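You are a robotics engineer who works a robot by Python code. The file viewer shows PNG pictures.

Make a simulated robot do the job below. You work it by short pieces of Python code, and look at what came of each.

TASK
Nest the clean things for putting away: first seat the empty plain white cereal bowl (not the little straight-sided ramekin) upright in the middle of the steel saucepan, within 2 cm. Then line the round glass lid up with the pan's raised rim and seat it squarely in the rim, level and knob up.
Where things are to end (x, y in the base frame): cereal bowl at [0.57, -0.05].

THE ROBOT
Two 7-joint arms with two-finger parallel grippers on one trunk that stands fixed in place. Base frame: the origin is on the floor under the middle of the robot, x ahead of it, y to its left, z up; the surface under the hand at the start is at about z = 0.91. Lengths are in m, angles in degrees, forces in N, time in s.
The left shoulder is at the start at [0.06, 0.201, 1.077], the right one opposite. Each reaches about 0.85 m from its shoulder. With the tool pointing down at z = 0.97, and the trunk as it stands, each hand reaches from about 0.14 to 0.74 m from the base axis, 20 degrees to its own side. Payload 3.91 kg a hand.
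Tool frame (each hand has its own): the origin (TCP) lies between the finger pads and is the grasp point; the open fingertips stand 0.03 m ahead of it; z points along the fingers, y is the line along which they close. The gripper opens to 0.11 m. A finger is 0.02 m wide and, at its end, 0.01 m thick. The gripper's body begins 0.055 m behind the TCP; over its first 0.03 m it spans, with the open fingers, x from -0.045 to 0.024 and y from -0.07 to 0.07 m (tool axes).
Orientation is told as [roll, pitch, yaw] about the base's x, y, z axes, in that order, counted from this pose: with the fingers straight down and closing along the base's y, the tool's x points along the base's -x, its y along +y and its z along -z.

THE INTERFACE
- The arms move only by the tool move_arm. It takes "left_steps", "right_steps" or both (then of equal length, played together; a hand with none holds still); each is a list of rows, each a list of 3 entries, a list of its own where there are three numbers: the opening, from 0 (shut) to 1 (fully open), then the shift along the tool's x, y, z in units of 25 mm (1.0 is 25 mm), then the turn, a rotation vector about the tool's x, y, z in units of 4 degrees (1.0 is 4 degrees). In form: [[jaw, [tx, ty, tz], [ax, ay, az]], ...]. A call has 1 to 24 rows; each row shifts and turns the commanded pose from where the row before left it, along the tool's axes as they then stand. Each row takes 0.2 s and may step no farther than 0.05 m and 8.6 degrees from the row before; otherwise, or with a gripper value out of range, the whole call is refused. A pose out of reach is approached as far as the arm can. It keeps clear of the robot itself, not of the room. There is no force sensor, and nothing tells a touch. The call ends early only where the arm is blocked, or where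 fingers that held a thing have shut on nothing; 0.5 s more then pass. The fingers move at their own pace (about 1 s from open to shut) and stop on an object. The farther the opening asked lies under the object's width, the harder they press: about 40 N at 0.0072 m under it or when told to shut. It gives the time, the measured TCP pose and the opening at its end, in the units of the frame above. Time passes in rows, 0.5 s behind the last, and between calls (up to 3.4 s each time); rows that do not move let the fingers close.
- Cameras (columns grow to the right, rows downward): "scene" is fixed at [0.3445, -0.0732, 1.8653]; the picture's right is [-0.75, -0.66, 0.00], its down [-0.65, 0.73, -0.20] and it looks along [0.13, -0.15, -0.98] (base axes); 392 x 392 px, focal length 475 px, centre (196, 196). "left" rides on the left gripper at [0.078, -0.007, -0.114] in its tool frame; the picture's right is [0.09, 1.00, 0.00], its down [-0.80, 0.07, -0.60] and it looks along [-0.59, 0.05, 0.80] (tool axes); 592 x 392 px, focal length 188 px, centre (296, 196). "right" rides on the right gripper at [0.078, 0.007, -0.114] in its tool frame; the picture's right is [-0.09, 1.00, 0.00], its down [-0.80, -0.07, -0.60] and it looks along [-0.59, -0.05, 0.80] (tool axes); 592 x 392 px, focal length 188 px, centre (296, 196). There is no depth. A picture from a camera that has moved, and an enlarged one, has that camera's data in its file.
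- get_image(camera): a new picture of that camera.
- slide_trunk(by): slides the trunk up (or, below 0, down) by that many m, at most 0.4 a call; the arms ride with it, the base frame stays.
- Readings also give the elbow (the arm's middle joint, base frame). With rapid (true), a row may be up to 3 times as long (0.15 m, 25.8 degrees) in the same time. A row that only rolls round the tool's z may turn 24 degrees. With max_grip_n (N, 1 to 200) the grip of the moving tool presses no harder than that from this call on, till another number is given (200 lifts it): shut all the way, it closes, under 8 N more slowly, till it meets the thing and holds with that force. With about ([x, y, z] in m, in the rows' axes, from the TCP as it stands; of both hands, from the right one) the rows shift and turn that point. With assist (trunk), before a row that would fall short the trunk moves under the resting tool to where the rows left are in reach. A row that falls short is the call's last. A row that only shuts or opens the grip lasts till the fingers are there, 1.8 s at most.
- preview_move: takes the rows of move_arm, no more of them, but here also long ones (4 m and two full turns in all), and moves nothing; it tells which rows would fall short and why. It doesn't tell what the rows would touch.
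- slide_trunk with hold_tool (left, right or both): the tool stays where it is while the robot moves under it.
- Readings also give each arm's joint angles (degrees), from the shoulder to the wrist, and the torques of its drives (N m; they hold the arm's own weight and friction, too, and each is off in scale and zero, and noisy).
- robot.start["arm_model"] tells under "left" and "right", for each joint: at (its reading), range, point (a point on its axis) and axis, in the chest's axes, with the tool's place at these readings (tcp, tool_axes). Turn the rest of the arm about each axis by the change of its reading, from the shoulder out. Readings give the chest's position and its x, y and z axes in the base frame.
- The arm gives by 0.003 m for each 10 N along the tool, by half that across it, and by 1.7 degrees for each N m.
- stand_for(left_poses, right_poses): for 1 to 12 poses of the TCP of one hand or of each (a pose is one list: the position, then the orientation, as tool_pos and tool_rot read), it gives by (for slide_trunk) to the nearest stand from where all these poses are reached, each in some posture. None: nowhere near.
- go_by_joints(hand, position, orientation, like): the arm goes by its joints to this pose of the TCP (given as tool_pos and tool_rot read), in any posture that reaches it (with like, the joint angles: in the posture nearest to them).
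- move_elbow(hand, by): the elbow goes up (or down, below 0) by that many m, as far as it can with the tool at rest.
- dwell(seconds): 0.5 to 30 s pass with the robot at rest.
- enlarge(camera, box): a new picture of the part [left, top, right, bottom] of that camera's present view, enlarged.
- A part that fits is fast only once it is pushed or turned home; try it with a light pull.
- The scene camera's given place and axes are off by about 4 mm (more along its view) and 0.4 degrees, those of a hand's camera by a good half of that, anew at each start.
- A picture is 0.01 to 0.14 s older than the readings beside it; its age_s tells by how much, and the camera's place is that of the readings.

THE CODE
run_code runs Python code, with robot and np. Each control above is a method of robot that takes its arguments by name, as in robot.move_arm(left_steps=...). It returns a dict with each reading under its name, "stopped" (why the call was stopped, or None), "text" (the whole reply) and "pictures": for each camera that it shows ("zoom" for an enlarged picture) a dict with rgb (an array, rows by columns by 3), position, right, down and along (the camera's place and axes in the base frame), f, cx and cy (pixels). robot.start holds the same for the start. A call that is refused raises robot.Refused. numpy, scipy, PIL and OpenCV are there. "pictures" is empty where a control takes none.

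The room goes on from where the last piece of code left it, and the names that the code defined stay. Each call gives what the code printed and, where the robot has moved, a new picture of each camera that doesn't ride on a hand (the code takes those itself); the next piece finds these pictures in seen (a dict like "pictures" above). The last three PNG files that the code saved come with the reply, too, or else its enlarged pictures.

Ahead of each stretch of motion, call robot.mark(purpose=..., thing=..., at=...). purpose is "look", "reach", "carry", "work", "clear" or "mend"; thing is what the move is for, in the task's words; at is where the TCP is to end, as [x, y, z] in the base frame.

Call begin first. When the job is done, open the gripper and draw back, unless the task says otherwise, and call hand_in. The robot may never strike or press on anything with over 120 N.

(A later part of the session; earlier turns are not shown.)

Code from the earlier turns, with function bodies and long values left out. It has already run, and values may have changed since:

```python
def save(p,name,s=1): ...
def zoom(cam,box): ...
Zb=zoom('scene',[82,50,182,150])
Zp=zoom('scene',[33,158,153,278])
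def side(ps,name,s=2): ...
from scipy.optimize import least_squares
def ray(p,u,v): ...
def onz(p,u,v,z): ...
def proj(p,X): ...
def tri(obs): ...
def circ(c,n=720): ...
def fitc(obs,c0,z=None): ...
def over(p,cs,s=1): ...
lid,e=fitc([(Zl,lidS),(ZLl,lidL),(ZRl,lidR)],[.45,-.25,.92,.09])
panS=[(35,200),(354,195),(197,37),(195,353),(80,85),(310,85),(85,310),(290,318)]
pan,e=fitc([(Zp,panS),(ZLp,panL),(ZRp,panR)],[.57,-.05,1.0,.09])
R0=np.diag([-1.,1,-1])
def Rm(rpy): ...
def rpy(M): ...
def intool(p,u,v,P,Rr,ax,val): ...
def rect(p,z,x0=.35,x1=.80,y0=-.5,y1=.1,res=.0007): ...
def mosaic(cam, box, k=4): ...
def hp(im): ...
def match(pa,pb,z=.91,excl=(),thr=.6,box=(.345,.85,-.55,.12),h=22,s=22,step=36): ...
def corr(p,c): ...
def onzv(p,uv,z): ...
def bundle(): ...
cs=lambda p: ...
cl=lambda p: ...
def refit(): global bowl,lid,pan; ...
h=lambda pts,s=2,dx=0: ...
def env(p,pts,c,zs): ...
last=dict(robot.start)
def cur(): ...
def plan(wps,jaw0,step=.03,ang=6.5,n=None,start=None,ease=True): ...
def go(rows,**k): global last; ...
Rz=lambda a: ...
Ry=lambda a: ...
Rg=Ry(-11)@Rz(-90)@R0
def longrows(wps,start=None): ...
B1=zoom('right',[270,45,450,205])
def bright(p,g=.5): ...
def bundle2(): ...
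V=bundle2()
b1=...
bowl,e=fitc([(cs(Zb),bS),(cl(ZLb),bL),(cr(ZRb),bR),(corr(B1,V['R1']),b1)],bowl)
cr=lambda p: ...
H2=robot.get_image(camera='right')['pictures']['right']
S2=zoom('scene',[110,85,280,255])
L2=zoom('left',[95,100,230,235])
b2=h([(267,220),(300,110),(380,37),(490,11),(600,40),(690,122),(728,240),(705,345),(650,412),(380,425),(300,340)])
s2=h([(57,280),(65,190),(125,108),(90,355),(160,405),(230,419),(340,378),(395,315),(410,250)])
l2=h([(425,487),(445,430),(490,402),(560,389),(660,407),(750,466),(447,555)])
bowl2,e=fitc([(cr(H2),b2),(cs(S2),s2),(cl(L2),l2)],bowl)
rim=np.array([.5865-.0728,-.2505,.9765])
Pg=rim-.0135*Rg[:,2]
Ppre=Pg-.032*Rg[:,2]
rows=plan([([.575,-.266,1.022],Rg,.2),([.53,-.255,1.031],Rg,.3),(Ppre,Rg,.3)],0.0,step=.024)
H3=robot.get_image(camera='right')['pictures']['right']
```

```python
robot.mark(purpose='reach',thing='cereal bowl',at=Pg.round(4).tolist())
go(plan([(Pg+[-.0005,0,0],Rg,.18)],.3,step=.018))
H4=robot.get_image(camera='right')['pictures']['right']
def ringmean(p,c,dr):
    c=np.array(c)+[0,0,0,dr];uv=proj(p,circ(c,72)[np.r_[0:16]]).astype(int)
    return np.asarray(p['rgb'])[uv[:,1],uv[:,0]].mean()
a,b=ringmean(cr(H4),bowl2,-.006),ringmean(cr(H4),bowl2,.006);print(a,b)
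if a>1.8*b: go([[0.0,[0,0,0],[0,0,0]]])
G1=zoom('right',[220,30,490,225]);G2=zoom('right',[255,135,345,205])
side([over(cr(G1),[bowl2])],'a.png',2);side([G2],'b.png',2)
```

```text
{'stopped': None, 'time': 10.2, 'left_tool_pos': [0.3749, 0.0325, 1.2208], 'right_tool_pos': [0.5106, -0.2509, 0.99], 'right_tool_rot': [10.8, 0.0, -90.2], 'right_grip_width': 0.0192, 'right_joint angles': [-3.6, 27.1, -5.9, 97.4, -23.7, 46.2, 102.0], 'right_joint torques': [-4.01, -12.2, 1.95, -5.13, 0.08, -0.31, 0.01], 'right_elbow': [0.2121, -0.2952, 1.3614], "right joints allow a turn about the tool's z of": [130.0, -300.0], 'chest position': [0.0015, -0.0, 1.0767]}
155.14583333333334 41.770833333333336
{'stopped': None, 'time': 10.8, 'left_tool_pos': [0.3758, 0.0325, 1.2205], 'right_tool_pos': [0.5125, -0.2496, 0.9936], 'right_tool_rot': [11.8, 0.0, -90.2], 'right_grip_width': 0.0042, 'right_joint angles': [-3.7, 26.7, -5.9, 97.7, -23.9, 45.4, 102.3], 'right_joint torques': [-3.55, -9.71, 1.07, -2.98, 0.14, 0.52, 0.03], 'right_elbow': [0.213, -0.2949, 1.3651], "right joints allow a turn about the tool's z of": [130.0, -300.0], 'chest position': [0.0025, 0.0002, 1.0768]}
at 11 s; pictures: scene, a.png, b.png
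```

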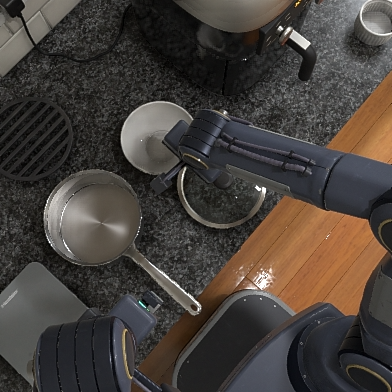

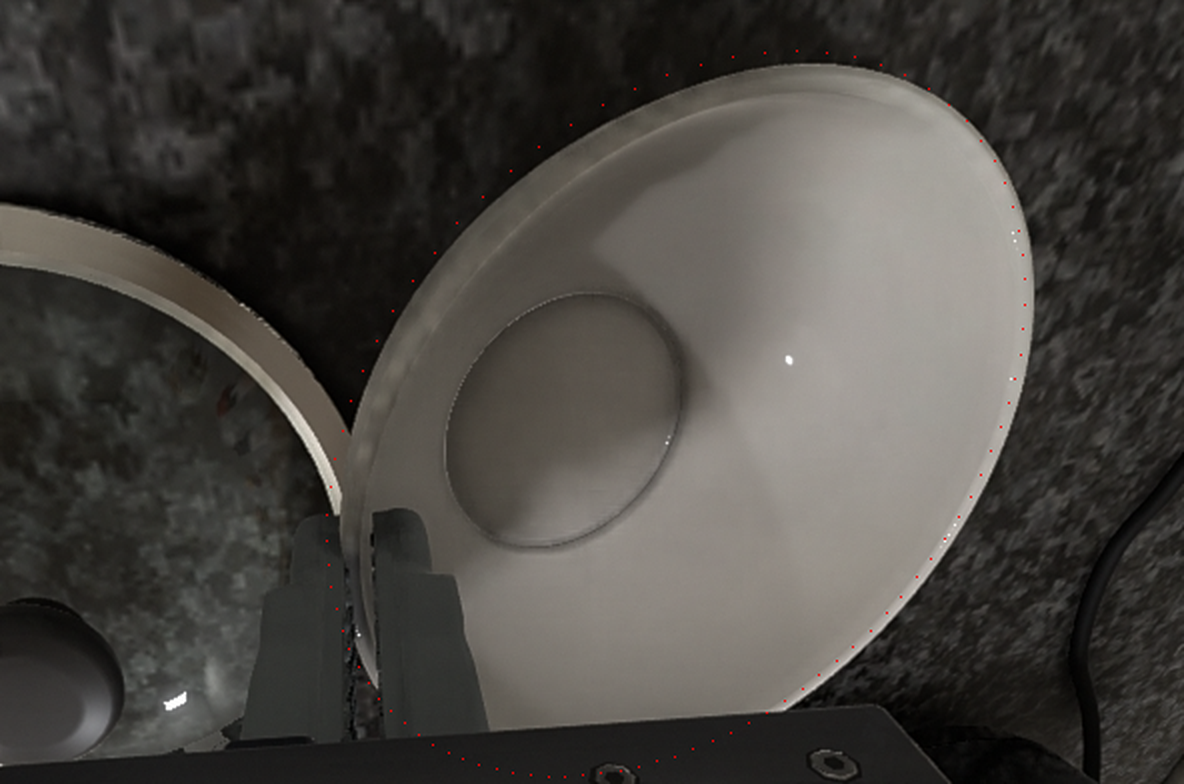

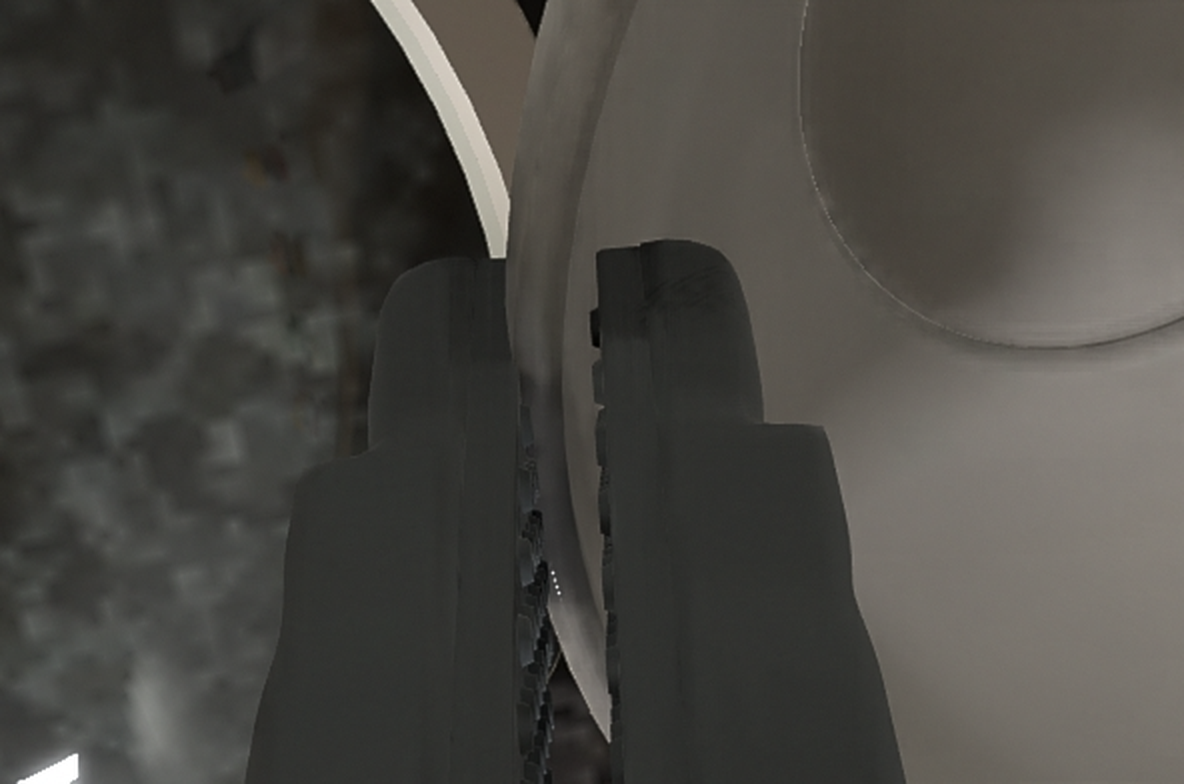

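```python
robot.mark(purpose='carry',thing='cereal bowl',at=[.524,-.100,1.0])
go(plan([(Pg+[0,0,.05],Rg,0),([.514,-.242,1.125],Rz(8)@Rg,0)],0,step=.028,start=(np.array([.5106,-.2507,.99]),Rm([10.9,0,-90.1]))))
G3=zoom('right',[220,30,490,225]);H5=robot.get_image(camera='right')['pictures']['right'];L5=robot.get_image(camera='left')['pictures']['left']
side([G3],'a.png',2);side([H5,L5],'b.png',1.3)
```

```text
{'stopped': None, 'time': 12.8, 'left_tool_pos': [0.3763, 0.0323, 1.2204], 'right_tool_pos': [0.5148, -0.2433, 1.125], 'right_tool_rot': [10.6, 0.0, -82.1], 'right_grip_width': 0.0031, 'right_joint angles': [-7.4, 19.4, -2.1, 83.2, -19.9, 69.4, 91.5], 'right_joint torques': [-4.49, -12.41, 2.48, -7.43, 0.01, -0.73, 0.01], 'right_elbow': [0.1716, -0.2981, 1.3797], "right joints allow a turn about the tool's z of": [90.0, -280.0], 'chest position': [0.0017, -0.0005, 1.077]}
at 13 s; pictures: scene, a.png, b.png
```

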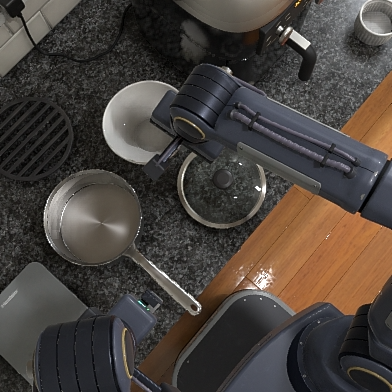

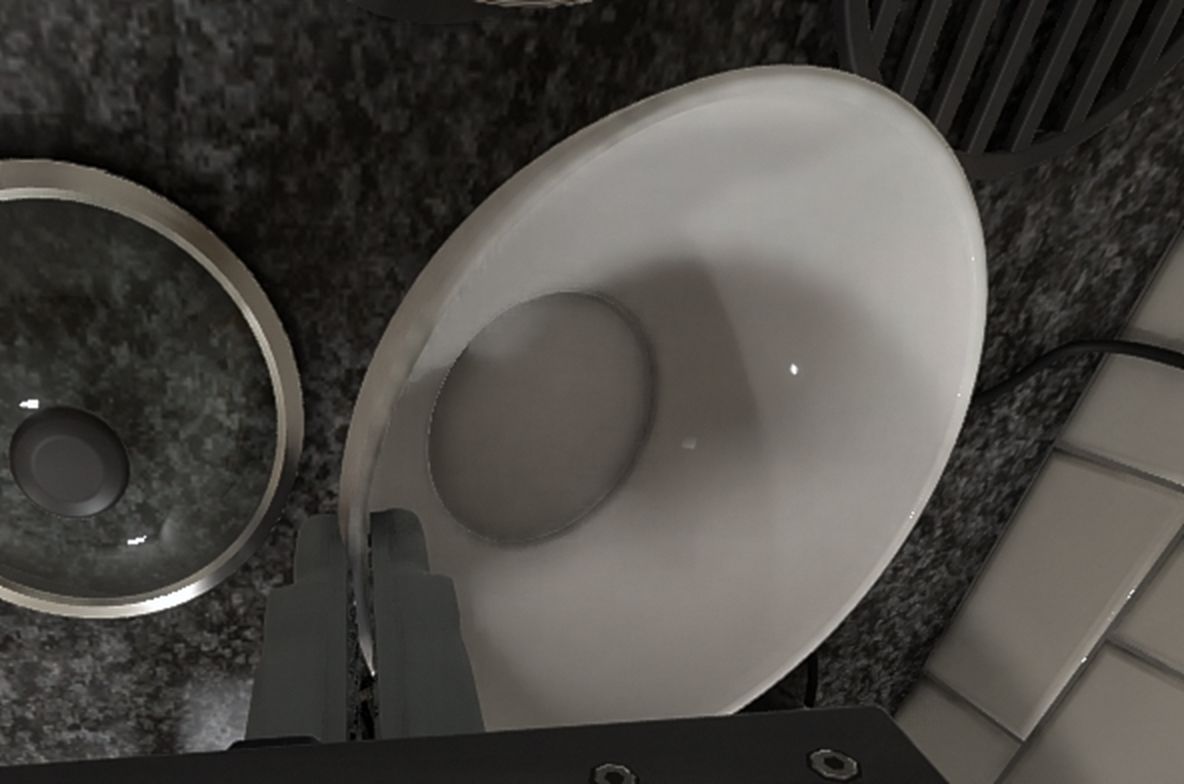

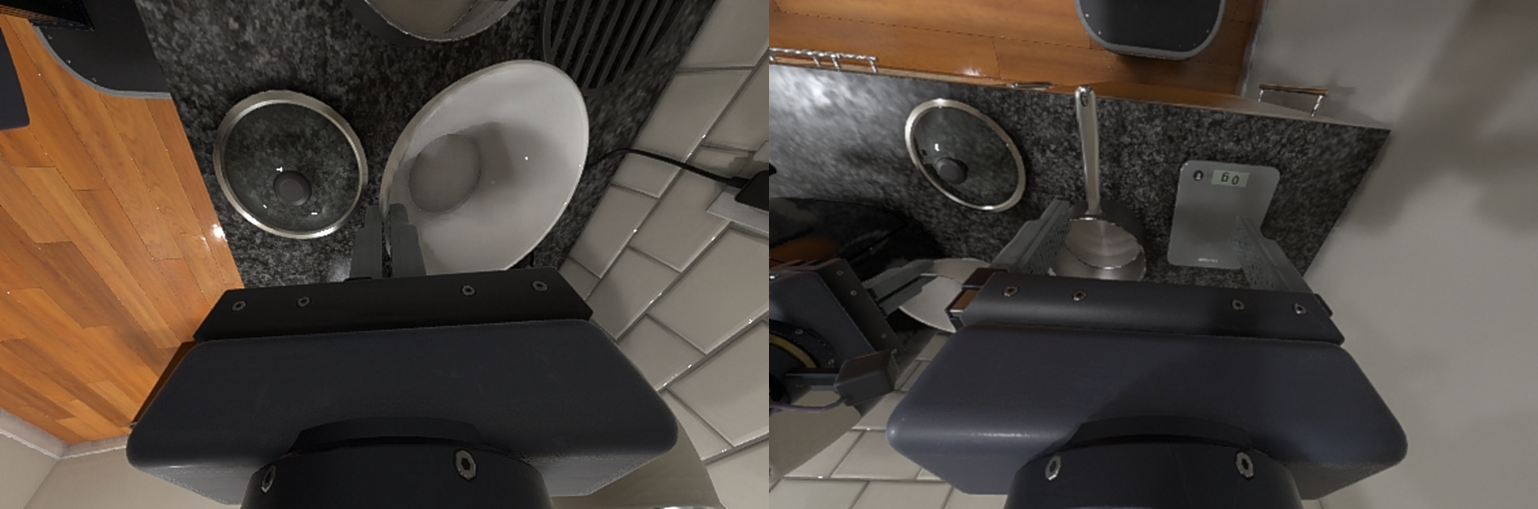

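```python
def fit3(obs,c0,n0,r,floor=None):
    # rim circle of radius r (and the inner floor's circle) in free pose
    def nn(x): 
        n=np.array([x[3],x[4],1.]);return n/np.linalg.norm(n)
    def res(x):
        n=nn(x);out=[]
        for p,pts in obs:
            for u,v in pts:
                o,d=ray(p,u,v);X=o+d*((x[:3]-o)@n)/(d@n);out.append(np.linalg.norm(X-x[:3])-r)
        if floor:
            p,pts,dz,rf=floor;c=x[:3]-dz*n
            for u,v in pts:
                o,d=ray(p,u,v);X=o+d*((c-o)@n)/(d@n);out.append(np.linalg.norm(X-c)-rf)
        return np.array(out)
    s=least_squares(res,np.r_[c0,n0]);return s.x[:3],nn(s.x),np.sqrt(np.mean(s.fun**2))
fl1=h([(387,425),(420,315),(530,256),(600,280),(630,360),(595,460),(480,519),(410,490)])
print(fitc([(corr(B1,V['R1']),b1)],bowl,.9765))
for z in (.915,.92,.925): print(fitc([(corr(B1,V['R1']),fl1)],bowl,z))
print(fitc([(corr(B1,V['R1']),fl1),(cs(Zb),[(145,235),(275,235),(210,172),(210,298)])],bowl))
g3=h([(338,510),(355,410),(420,280),(520,170),(650,95),(790,65),(900,95),(965,175),(988,290),(965,425),(910,545),(830,640),(740,712)])
fl3=h([(428,445),(460,350),(570,291),(630,315),(655,385),(620,480),(520,543),(455,517)])
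P,Rc=cur()
for fl in (None,(cr(G3),fl3,.0595,.0345)):
    c,n,e=fit3([(cr(G3),g3)],[.59,-.235,1.1],[.1,0],.0752,fl);print(c.round(4),n.round(3),np.degrees(np.arccos(n[2])),e,'tool',(Rc.T@(c-P)).round(4),(Rc.T@n).round(3))
```

```text
(array([ 0.6821, -0.2731,  0.9765,  0.0756]), 0.00065)
(array([ 0.6835, -0.2738,  0.915 ,  0.0353]), 0.00029)
(array([ 0.6813, -0.2722,  0.92  ,  0.0345]), 0.00028)
(array([ 0.6791, -0.2706,  0.925 ,  0.0338]), 0.00028)
(array([ 0.598 , -0.2222,  1.146 ,  0.028 ]), 0.00192)
[ 0.5881 -0.2324  1.1008] [0.077 0.022 0.997] 4.61507598622262 0.00040452050243958235 tool [0.0008 0.0684 0.0375] [ 0.012  0.262 -0.965]
[ 0.5878 -0.2324  1.1014] [0.084 0.021 0.996] 4.949413391610794 0.0004325846591374425 tool [0.0008 0.0682 0.0368] [ 0.01   0.268 -0.964]
at 13 s; pictures: none, as the robot has not moved
```

```python
Rp=Rz(70)@Ry(-11)@Rz(-90)@R0
ud=Rz(70)@np.array([1.,0,0])
pc=np.array([.572,-.0525,0])
Pp=pc+ud*(.0838-.003-.1491)-Rp[:,0]*.0008;Pp[2]=1.0063;print(Pp)
robot.mark(purpose='carry',thing='cereal bowl',at=Pp.round(4).tolist())
rows=plan([([.543,-.135,1.127],Rz(60)@Rg,0),([Pp[0],Pp[1],1.108],Rp,0)],0,step=.024,ang=6)
t=robot.preview_move(right_steps=rows)['text'];print(t)
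if 'every row' in t:
    go(rows)
    G4=zoom('right',[200,30,470,225]);S4=zoom('scene',[33,148,163,278])
    side([over(cr(G4),[pan])],'a.png',2);side([over(cs(S4),[pan])],'b.png',2)
```

```text
[ 0.54939178 -0.11695462  1.0063    ]
every row is in reach
{'stopped': None, 'time': 15.7, 'left_tool_pos': [0.3761, 0.0326, 1.2205], 'right_tool_pos': [0.5486, -0.116, 1.109], 'right_tool_rot': [11.4, -0.5, -20.0], 'right_grip_width': 0.0031, 'right_joint angles': [-6.4, 33.9, 14.1, 71.3, -18.9, 75.0, 42.0], 'right_joint torques': [-5.45, -15.62, 3.31, -6.5, 0.45, -0.55, 0.06], 'right_elbow': [0.2479, -0.279, 1.3491], "right joints allow a turn about the tool's z of": [170.0, -230.0], 'chest position': [0.0018, -0.0002, 1.0775]}
at 16 s; pictures: scene, a.png, b.png
```

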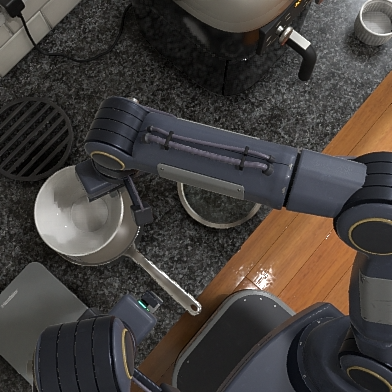

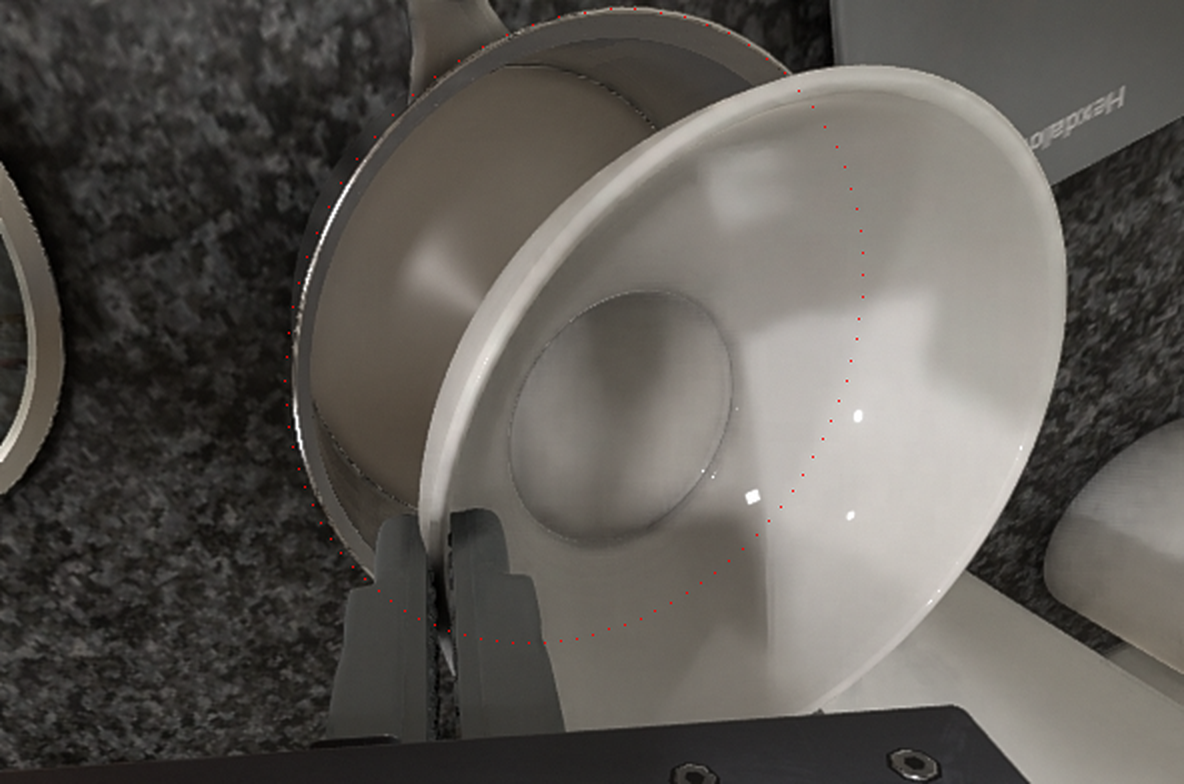

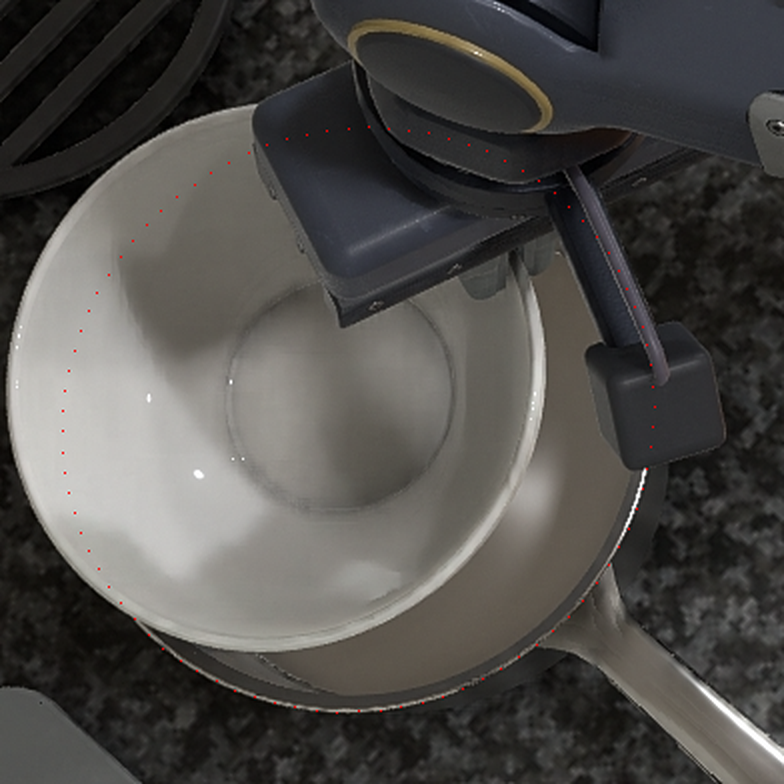

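```python
p4=h([(292,390),(300,300),(335,205),(405,107),(510,35),(625,7),(720,25),(785,70),(305,478),(335,540),(370,580)])
for z in (1.0,1.002): print(fitc([(cr(G4),p4)],pan,z))
sp4=h([(647,470),(630,535),(600,585),(540,645),(450,695),(350,713),(240,696),(150,638)])
print(fitc([(cs(S4),sp4),(cs(Zp),panS)],pan,1.0015))
g4=h([(418,500),(435,410),(500,280),(600,170),(730,95),(870,65),(980,95),(1045,175),(1068,290),(1045,425),(990,545),(910,640),(820,712)])
sb4=h([(6,385),(30,270),(100,172),(180,122),(250,104),(30,495),(100,592),(180,640),(265,652),(370,628),(470,555),(530,460),(546,370)])
P,Rc=cur()
for ob in ([(cr(G4),g4)],[(cr(G4),g4),(cs(S4),sb4)],[(cs(S4),sb4)]):
    c,n,e=fit3(ob,[.575,-.048,1.085],[.03,.07],.0752);print(c.round(4),n.round(3),round(e,5),'along/side',((c-pc)@ud).round(4),((c-pc)@np.cross([0,0,1],ud)).round(4))
```

```text
(array([ 0.5735, -0.0505,  1.    ,  0.09  ]), 0.00023)
(array([ 0.5726, -0.0511,  1.002 ,  0.0892]), 0.00023)
(array([ 0.5718, -0.0524,  1.0015,  0.0889]), 0.00089)
[ 0.5745 -0.0466  1.0856] [0.007 0.067 0.998] 0.00039 along/side 0.0065 -0.0004
[ 0.5742 -0.0483  1.0883] [0.029 0.078 0.997] 0.00054 along/side 0.0047 -0.0006
[ 0.5747 -0.048   1.0873] [0.027 0.11  0.994] 0.00038 along/side 0.0052 -0.001
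at 16 s; pictures: none, as the robot has not moved
```

```python
P,Rc=cur()
T=P+ud*.001;T[2]=1.0048
go(plan([(T,Rc,0)],0,step=.014))
G5=zoom('right',[200,10,490,225]);G6=zoom('right',[245,135,345,210]);S5=zoom('scene',[33,148,163,278])
side([over(cr(G5),[pan])],'a.png',2);side([bright(G6,.7)],'b.png',2);side([over(cs(S5),[pan])],'c.png',2)
```

```text
{'stopped': None, 'time': 18.0, 'left_tool_pos': [0.3758, 0.0326, 1.2207], 'right_tool_pos': [0.5478, -0.115, 1.0068], 'right_tool_rot': [11.4, -0.7, -19.6], 'right_grip_width': 0.0031, 'right_joint angles': [-3.5, 38.9, 11.6, 82.0, -20.6, 58.9, 41.8], 'right_joint torques': [-4.51, -13.34, 2.48, -3.94, 0.37, 0.14, -0.02], 'right_elbow': [0.2718, -0.276, 1.3285], "right joints allow a turn about the tool's z of": [170.0, -240.0], 'chest position': [0.0024, -0.0002, 1.0775]}
at 18 s; pictures: scene, a.png, b.png, c.png
```

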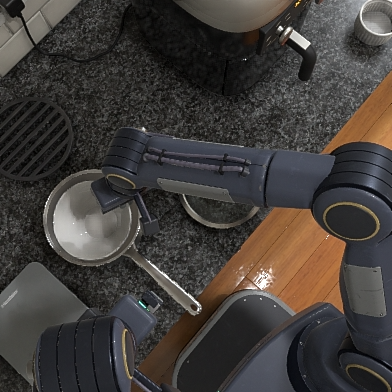

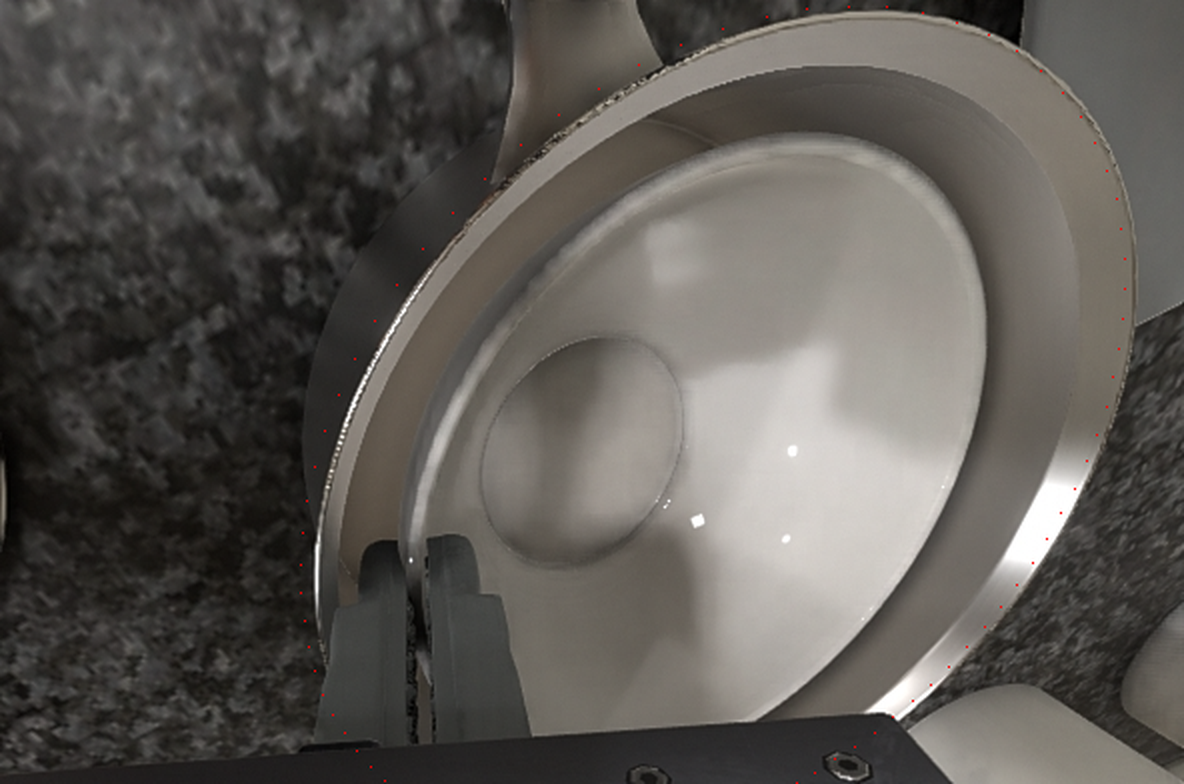

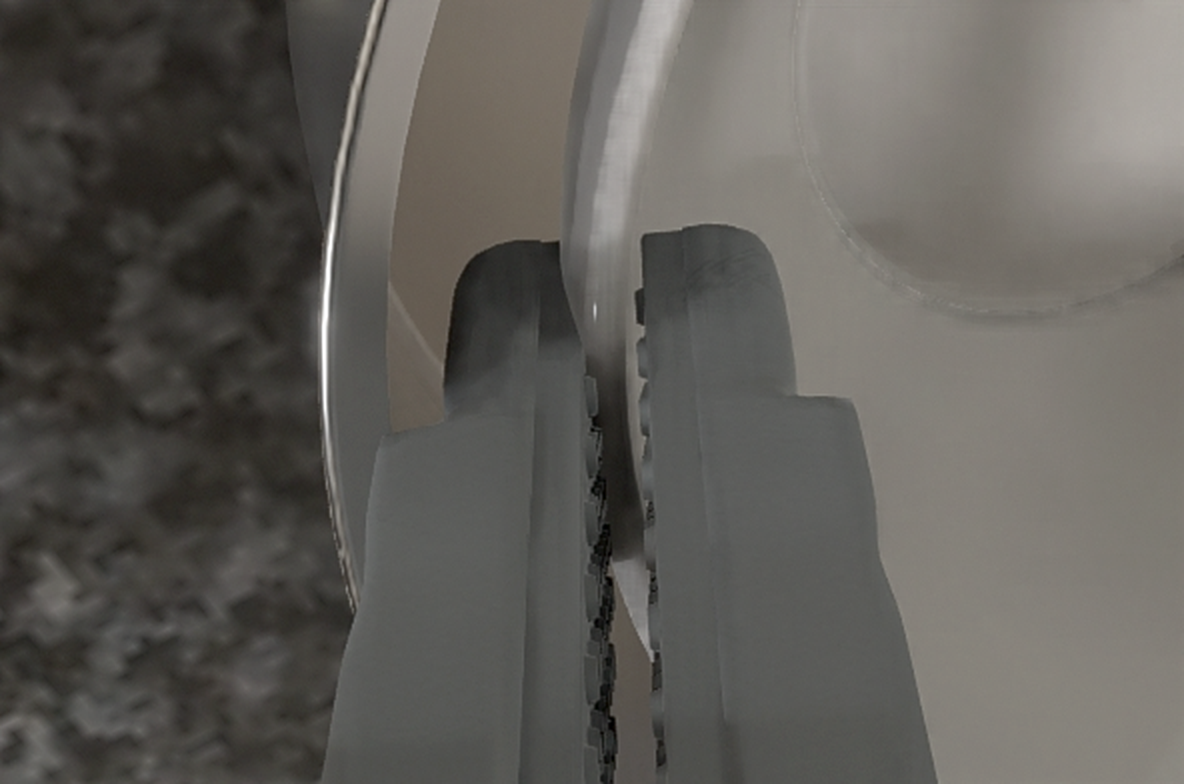

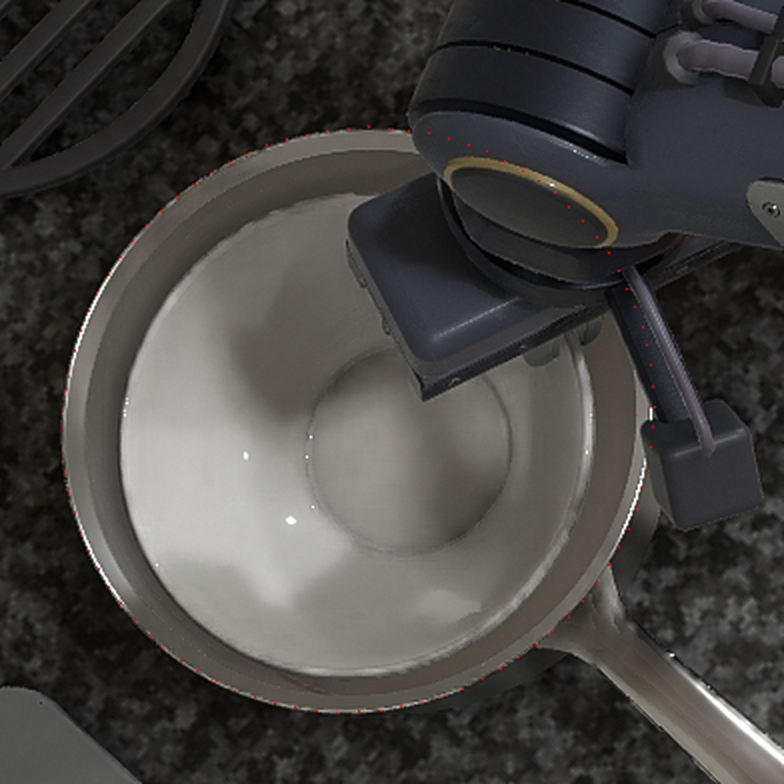

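```python
P,Rc=cur()
up=np.array([0,0,1.])
robot.mark(purpose='clear',thing='cereal bowl',at=(P+up*.05).round(4).tolist())
def shift(d,j,Rc): return [j,(Rc.T@np.array(d)/.025).tolist(),[0,0,0]]
rows=[[.075,[0,0,0],[0,0,0]],shift(up*.003,.075,Rc),shift(up*.005,.115,Rc),shift(up*.01,.115,Rc),shift(up*.016,.115,Rc),shift(up*.016,.115,Rc)]
go(rows)
Rl=Rz(-20)@R0
Pk=np.array([.4428,-.2695,.979])
robot.mark(purpose='reach',thing='glass lid',at=Pk.tolist())
go(plan([([.475,-.225,1.055],Rl,.55),(Pk+up*.042,Rl,.62)],.115,step=.03))
H6=robot.get_image(camera='right')['pictures']['right'];S6=zoom('scene',[33,148,163,278]);L6=zoom('left',[190,130,300,240])
knob=[.4429,-.2699,.9619,.0212]
side([over(cr(H6),[pan,lid,knob])],'a.png',2);side([over(cs(S6),[pan])],'b.png',2);side([over(cl(L6),[pan])],'c.png',2)
```

```text
{'stopped': None, 'time': 20.5, 'left_tool_pos': [0.3761, 0.0327, 1.2205], 'right_tool_pos': [0.5478, -0.1157, 1.0521], 'right_tool_rot': [11.0, -0.3, -19.6], 'right_grip_width': 0.0131, 'right_joint angles': [-5.3, 36.4, 12.1, 77.6, -19.3, 66.4, 41.6], 'right_joint torques': [-4.68, -14.76, 2.8, -5.41, 0.19, -0.27, 0.04], 'right_elbow': [0.2616, -0.2792, 1.3404], "right joints allow a turn about the tool's z of": [170.0, -240.0], 'chest position': [0.0025, -0.0002, 1.0774]}
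{'stopped': None, 'time': 23.3, 'left_tool_pos': [0.3761, 0.0323, 1.2205], 'right_tool_pos': [0.4441, -0.2689, 1.0207], 'right_tool_rot': [-0.1, -0.1, -20.3], 'right_grip_width': 0.0674, 'right_joint angles': [5.5, 19.4, 4.7, 100.6, -24.8, 61.8, 31.4], 'right_joint torques': [-3.83, -10.44, 2.41, -5.23, 0.06, 0.05, 0.06], 'right_elbow': [0.1712, -0.3181, 1.3732], "right joints allow a turn about the tool's z of": [150.0, -230.0], 'chest position': [0.0022, -0.0005, 1.0774]}
at 23 s; pictures: scene, a.png, b.png, c.png
```

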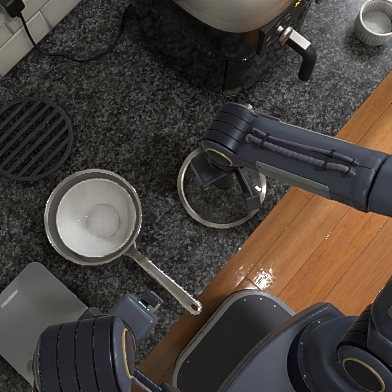

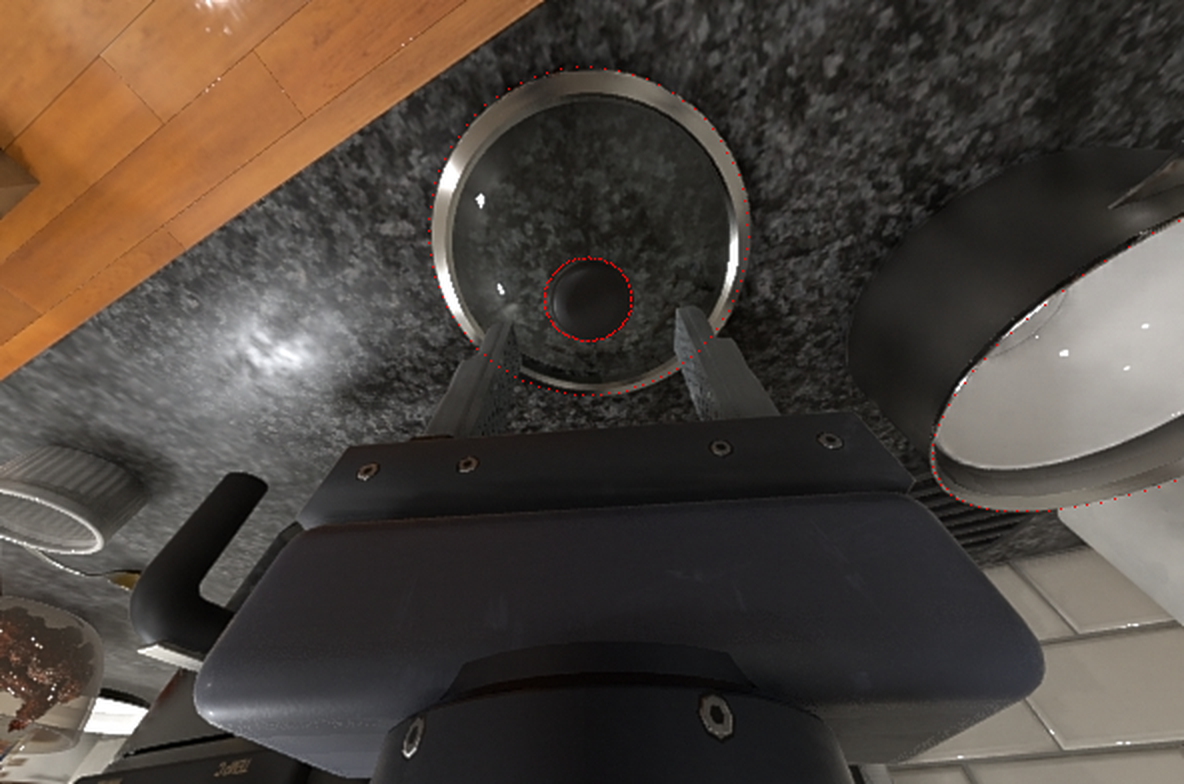

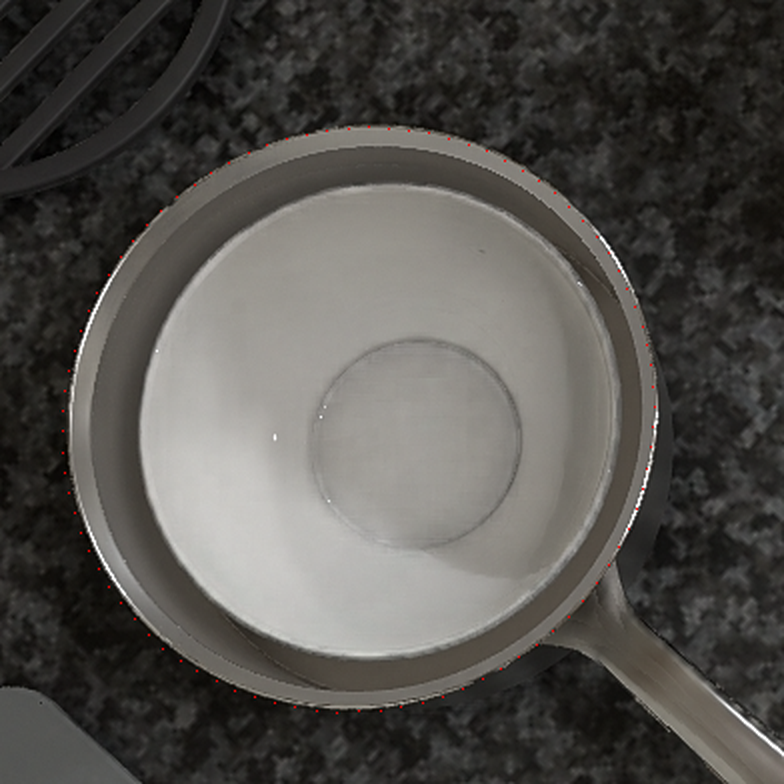

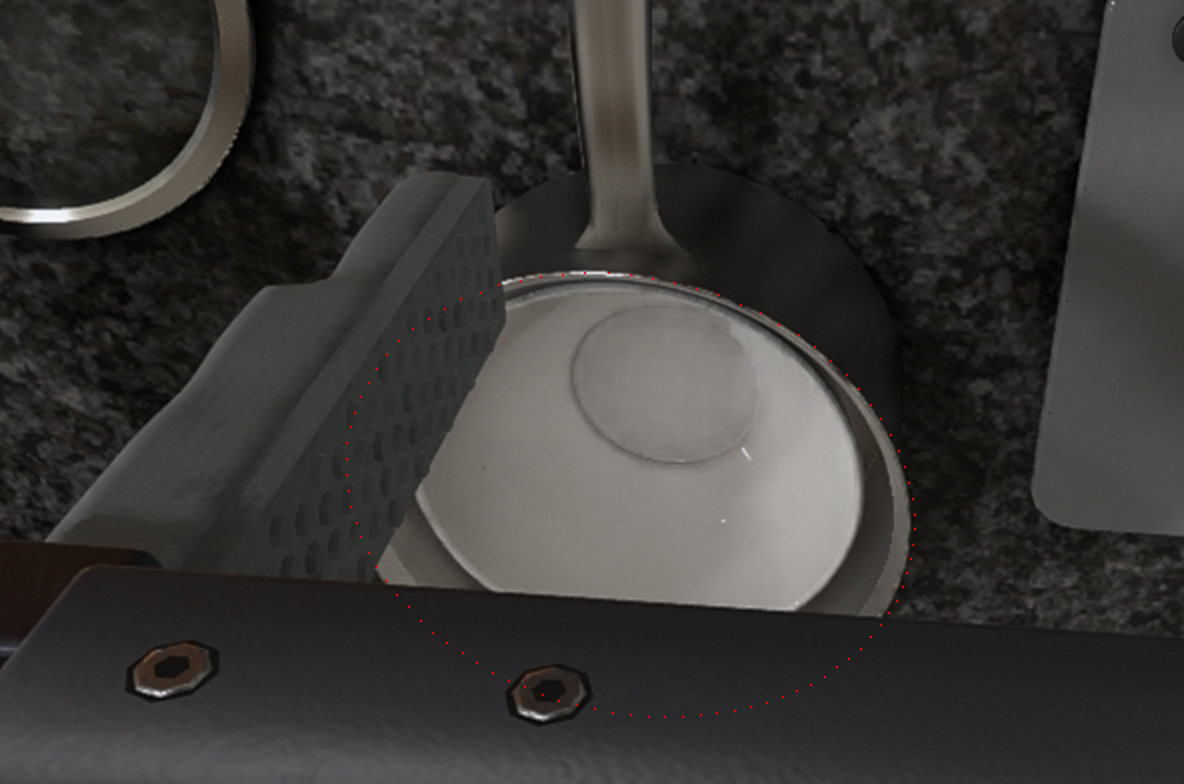

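```python
sb6=h([(139,425),(165,315),(250,222),(390,183),(500,210),(590,295),(622,415),(590,530),(500,622),(370,660),(260,632),(170,545)])
lb6=h([(866,490),(830,385),(760,322),(680,290),(600,283),(520,295),(415,495),(490,592),(800,608),(850,555)])
print('bowl',fitc([(cs(S6),sb6),(cl(L6),lb6)],pan));print(fit3([(cs(S6),sb6),(cl(L6),lb6)],[.572,-.052,.98],[0,0],.0752))
sp6=h([(68,425),(95,300),(200,180),(370,125),(500,155),(615,260),(659,410),(630,535),(540,643),(350,709),(200,670),(105,565)])
pan2,e=fitc([(cs(S6),sp6)],pan,1.0015);print('pan',pan2,e)
K6=zoom('right',[206,25,386,205])
side([over(cr(K6),[lid,knob])],'a.png',2)
print('lid',fitc([(cr(H6),h([(432,235),(750,230),(590,69),(590,394),(478,118),(702,117),(470,340),(725,322)]))],lid,.9185))
go(plan([(Pk,Rl,.52)],.62,step=.02))
K7=zoom('right',[236,115,356,215]);side([bright(over(cr(K7),[knob]),.7)],'b.png',2)
```

```text
bowl (array([ 0.5719, -0.0555,  0.9815,  0.0747]), 0.00064)
(array([ 0.57254346, -0.05539235,  0.98034466]), array([0.00808995, 0.0228782 , 0.99970553]), np.float64(0.0006535940764856627))
pan [ 0.5716 -0.0538  1.0015  0.0888] 0.00046
lid (array([ 0.4437, -0.2686,  0.9185,  0.0894]), 0.00054)
{'stopped': None, 'time': 24.6, 'left_tool_pos': [0.3761, 0.0322, 1.2205], 'right_tool_pos': [0.4419, -0.2692, 0.9811], 'right_tool_rot': [0.0, 0.1, -20.3], 'right_grip_width': 0.0583, 'right_joint angles': [8.8, 23.0, 6.0, 103.8, -27.6, 55.4, 33.3], 'right_joint torques': [-3.38, -11.6, 2.38, -4.54, 0.06, -0.09, -0.01], 'right_elbow': [0.1908, -0.3246, 1.3628], "right joints allow a turn about the tool's z of": [210.0, -220.0], 'chest position': [0.0023, -0.0005, 1.0776]}
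at 25 s; pictures: scene, a.png, b.png
```

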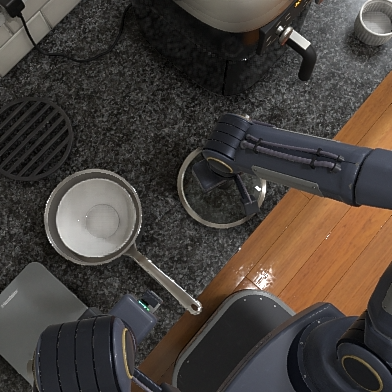

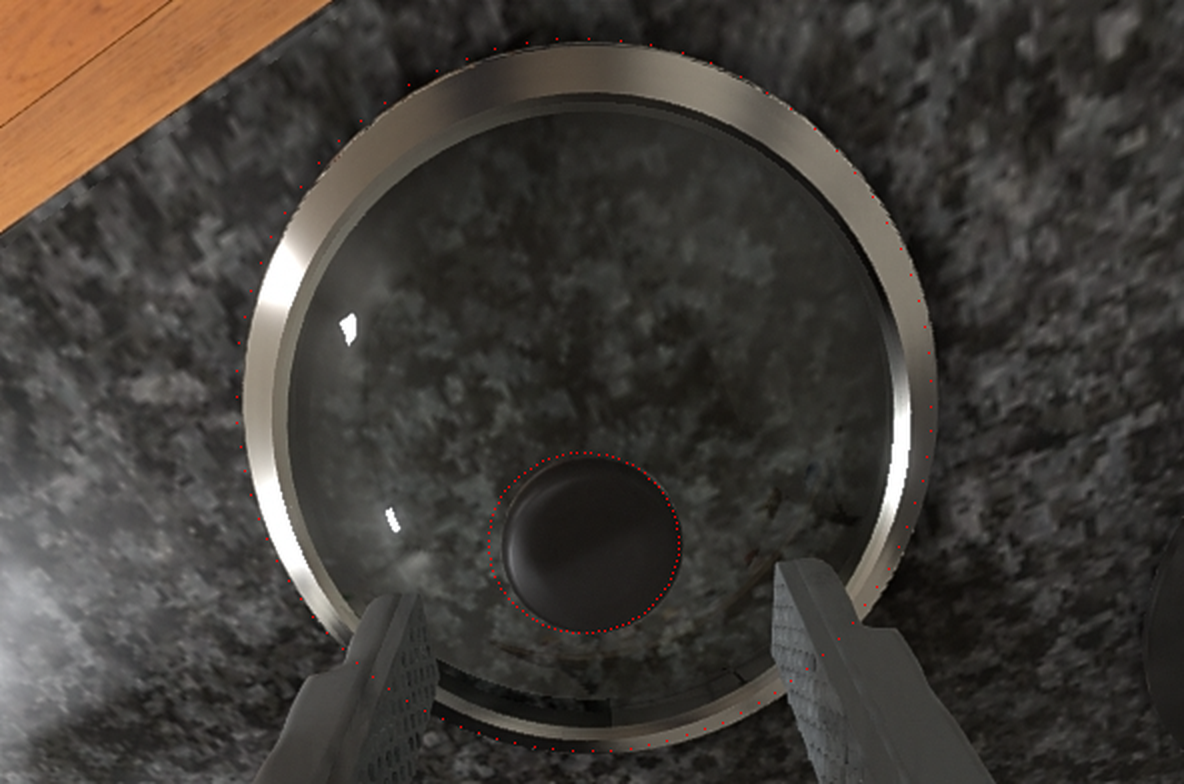

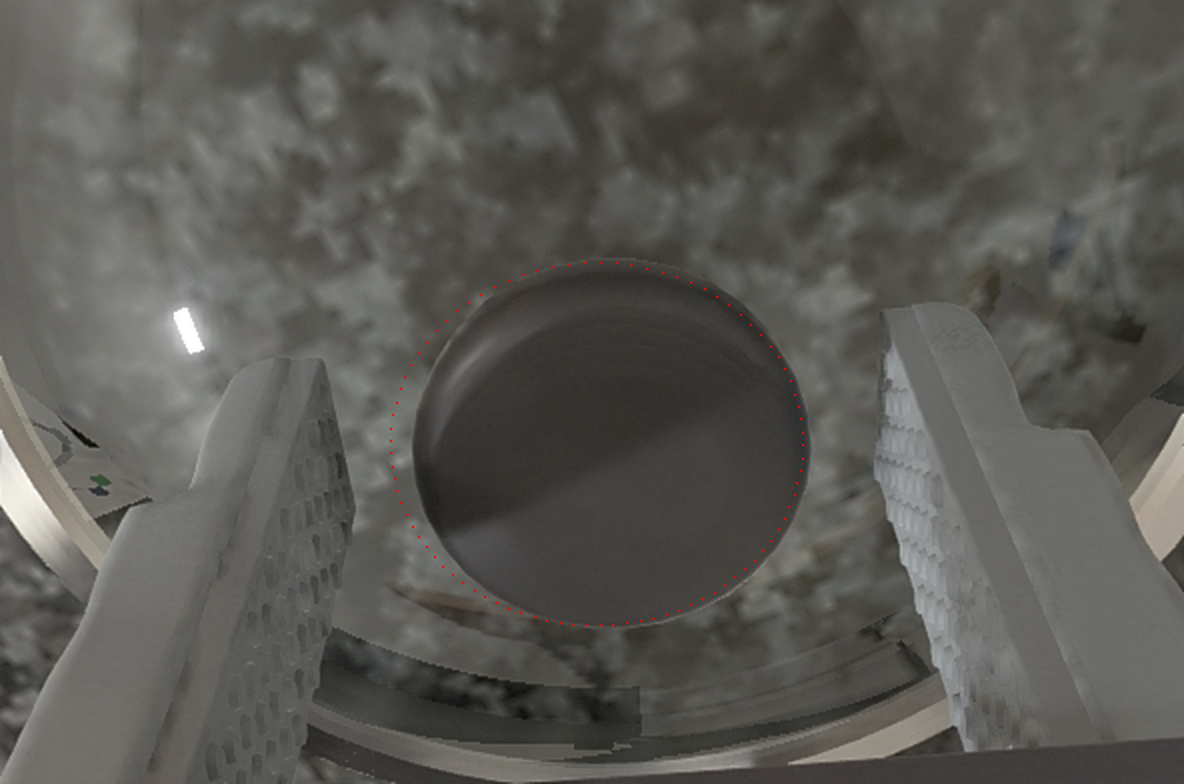

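```python
Pk0,Rk0=cur()
go([[0.0,[0,0,0],[0,0,0]]],max_grip_n=35)
K8=zoom('right',[186,25,406,215]);Pk1,Rk1=cur()
side([K8],'a.png',2)
if .03<last['right_grip_width']<.046:
    robot.mark(purpose='carry',thing='glass lid',at=[.572,-.053,1.064])
    rows=plan([([.447,-.262,1.045],Rl,0),([.49,-.19,1.105],Rl,0),([.556,-.08,1.103],Rl,0),([.5715,-.053,1.087],Rl,0)],0,step=.028)
    t=robot.preview_move(right_steps=rows)['text'];print(t)
    if 'every row' in t:
        go(rows)
        K9=zoom('right',[186,25,406,215]);S9=zoom('scene',[33,148,163,278]);L9=zoom('left',[190,130,300,240])
        side([K8,K9],'a.png',1.5);side([over(cs(S9),[pan2])],'b.png',2);side([over(cl(L9),[pan2])],'c.png',2)
```

```text
{'stopped': None, 'time': 26.0, 'left_tool_pos': [0.376, 0.0322, 1.2205], 'right_tool_pos': [0.4412, -0.2699, 0.9802], 'right_tool_rot': [0.2, 0.2, -19.8], 'right_grip_width': 0.0403, 'right_joint angles': [9.0, 22.8, 6.2, 103.8, -27.2, 55.3, 32.7], 'right_joint torques': [-3.8, -11.29, 2.52, -5.1, 0.19, -0.13, -0.04], 'right_elbow': [0.1908, -0.3246, 1.3628], "right joints allow a turn about the tool's z of": [210.0, -220.0], 'chest position': [0.0022, -0.0006, 1.0776]}
every row is in reach
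{'stopped': None, 'time': 29.6, 'left_tool_pos': [0.3761, 0.033, 1.2205], 'right_tool_pos': [0.5714, -0.0518, 1.086], 'right_tool_rot': [0.0, -0.1, -19.9], 'right_grip_width': 0.0403, 'right_joint angles': [-17.8, 47.7, 10.7, 57.3, -26.2, 85.1, 50.0], 'right_joint torques': [-5.87, -17.85, 2.61, -6.43, 0.1, 0.01, 0.04], 'right_elbow': [0.2989, -0.2105, 1.3183], "right joints allow a turn about the tool's z of": [140.0, -230.0], 'chest position': [0.0029, 0.0001, 1.0776]}
at 30 s; pictures: scene, a.png, b.png, c.png
```

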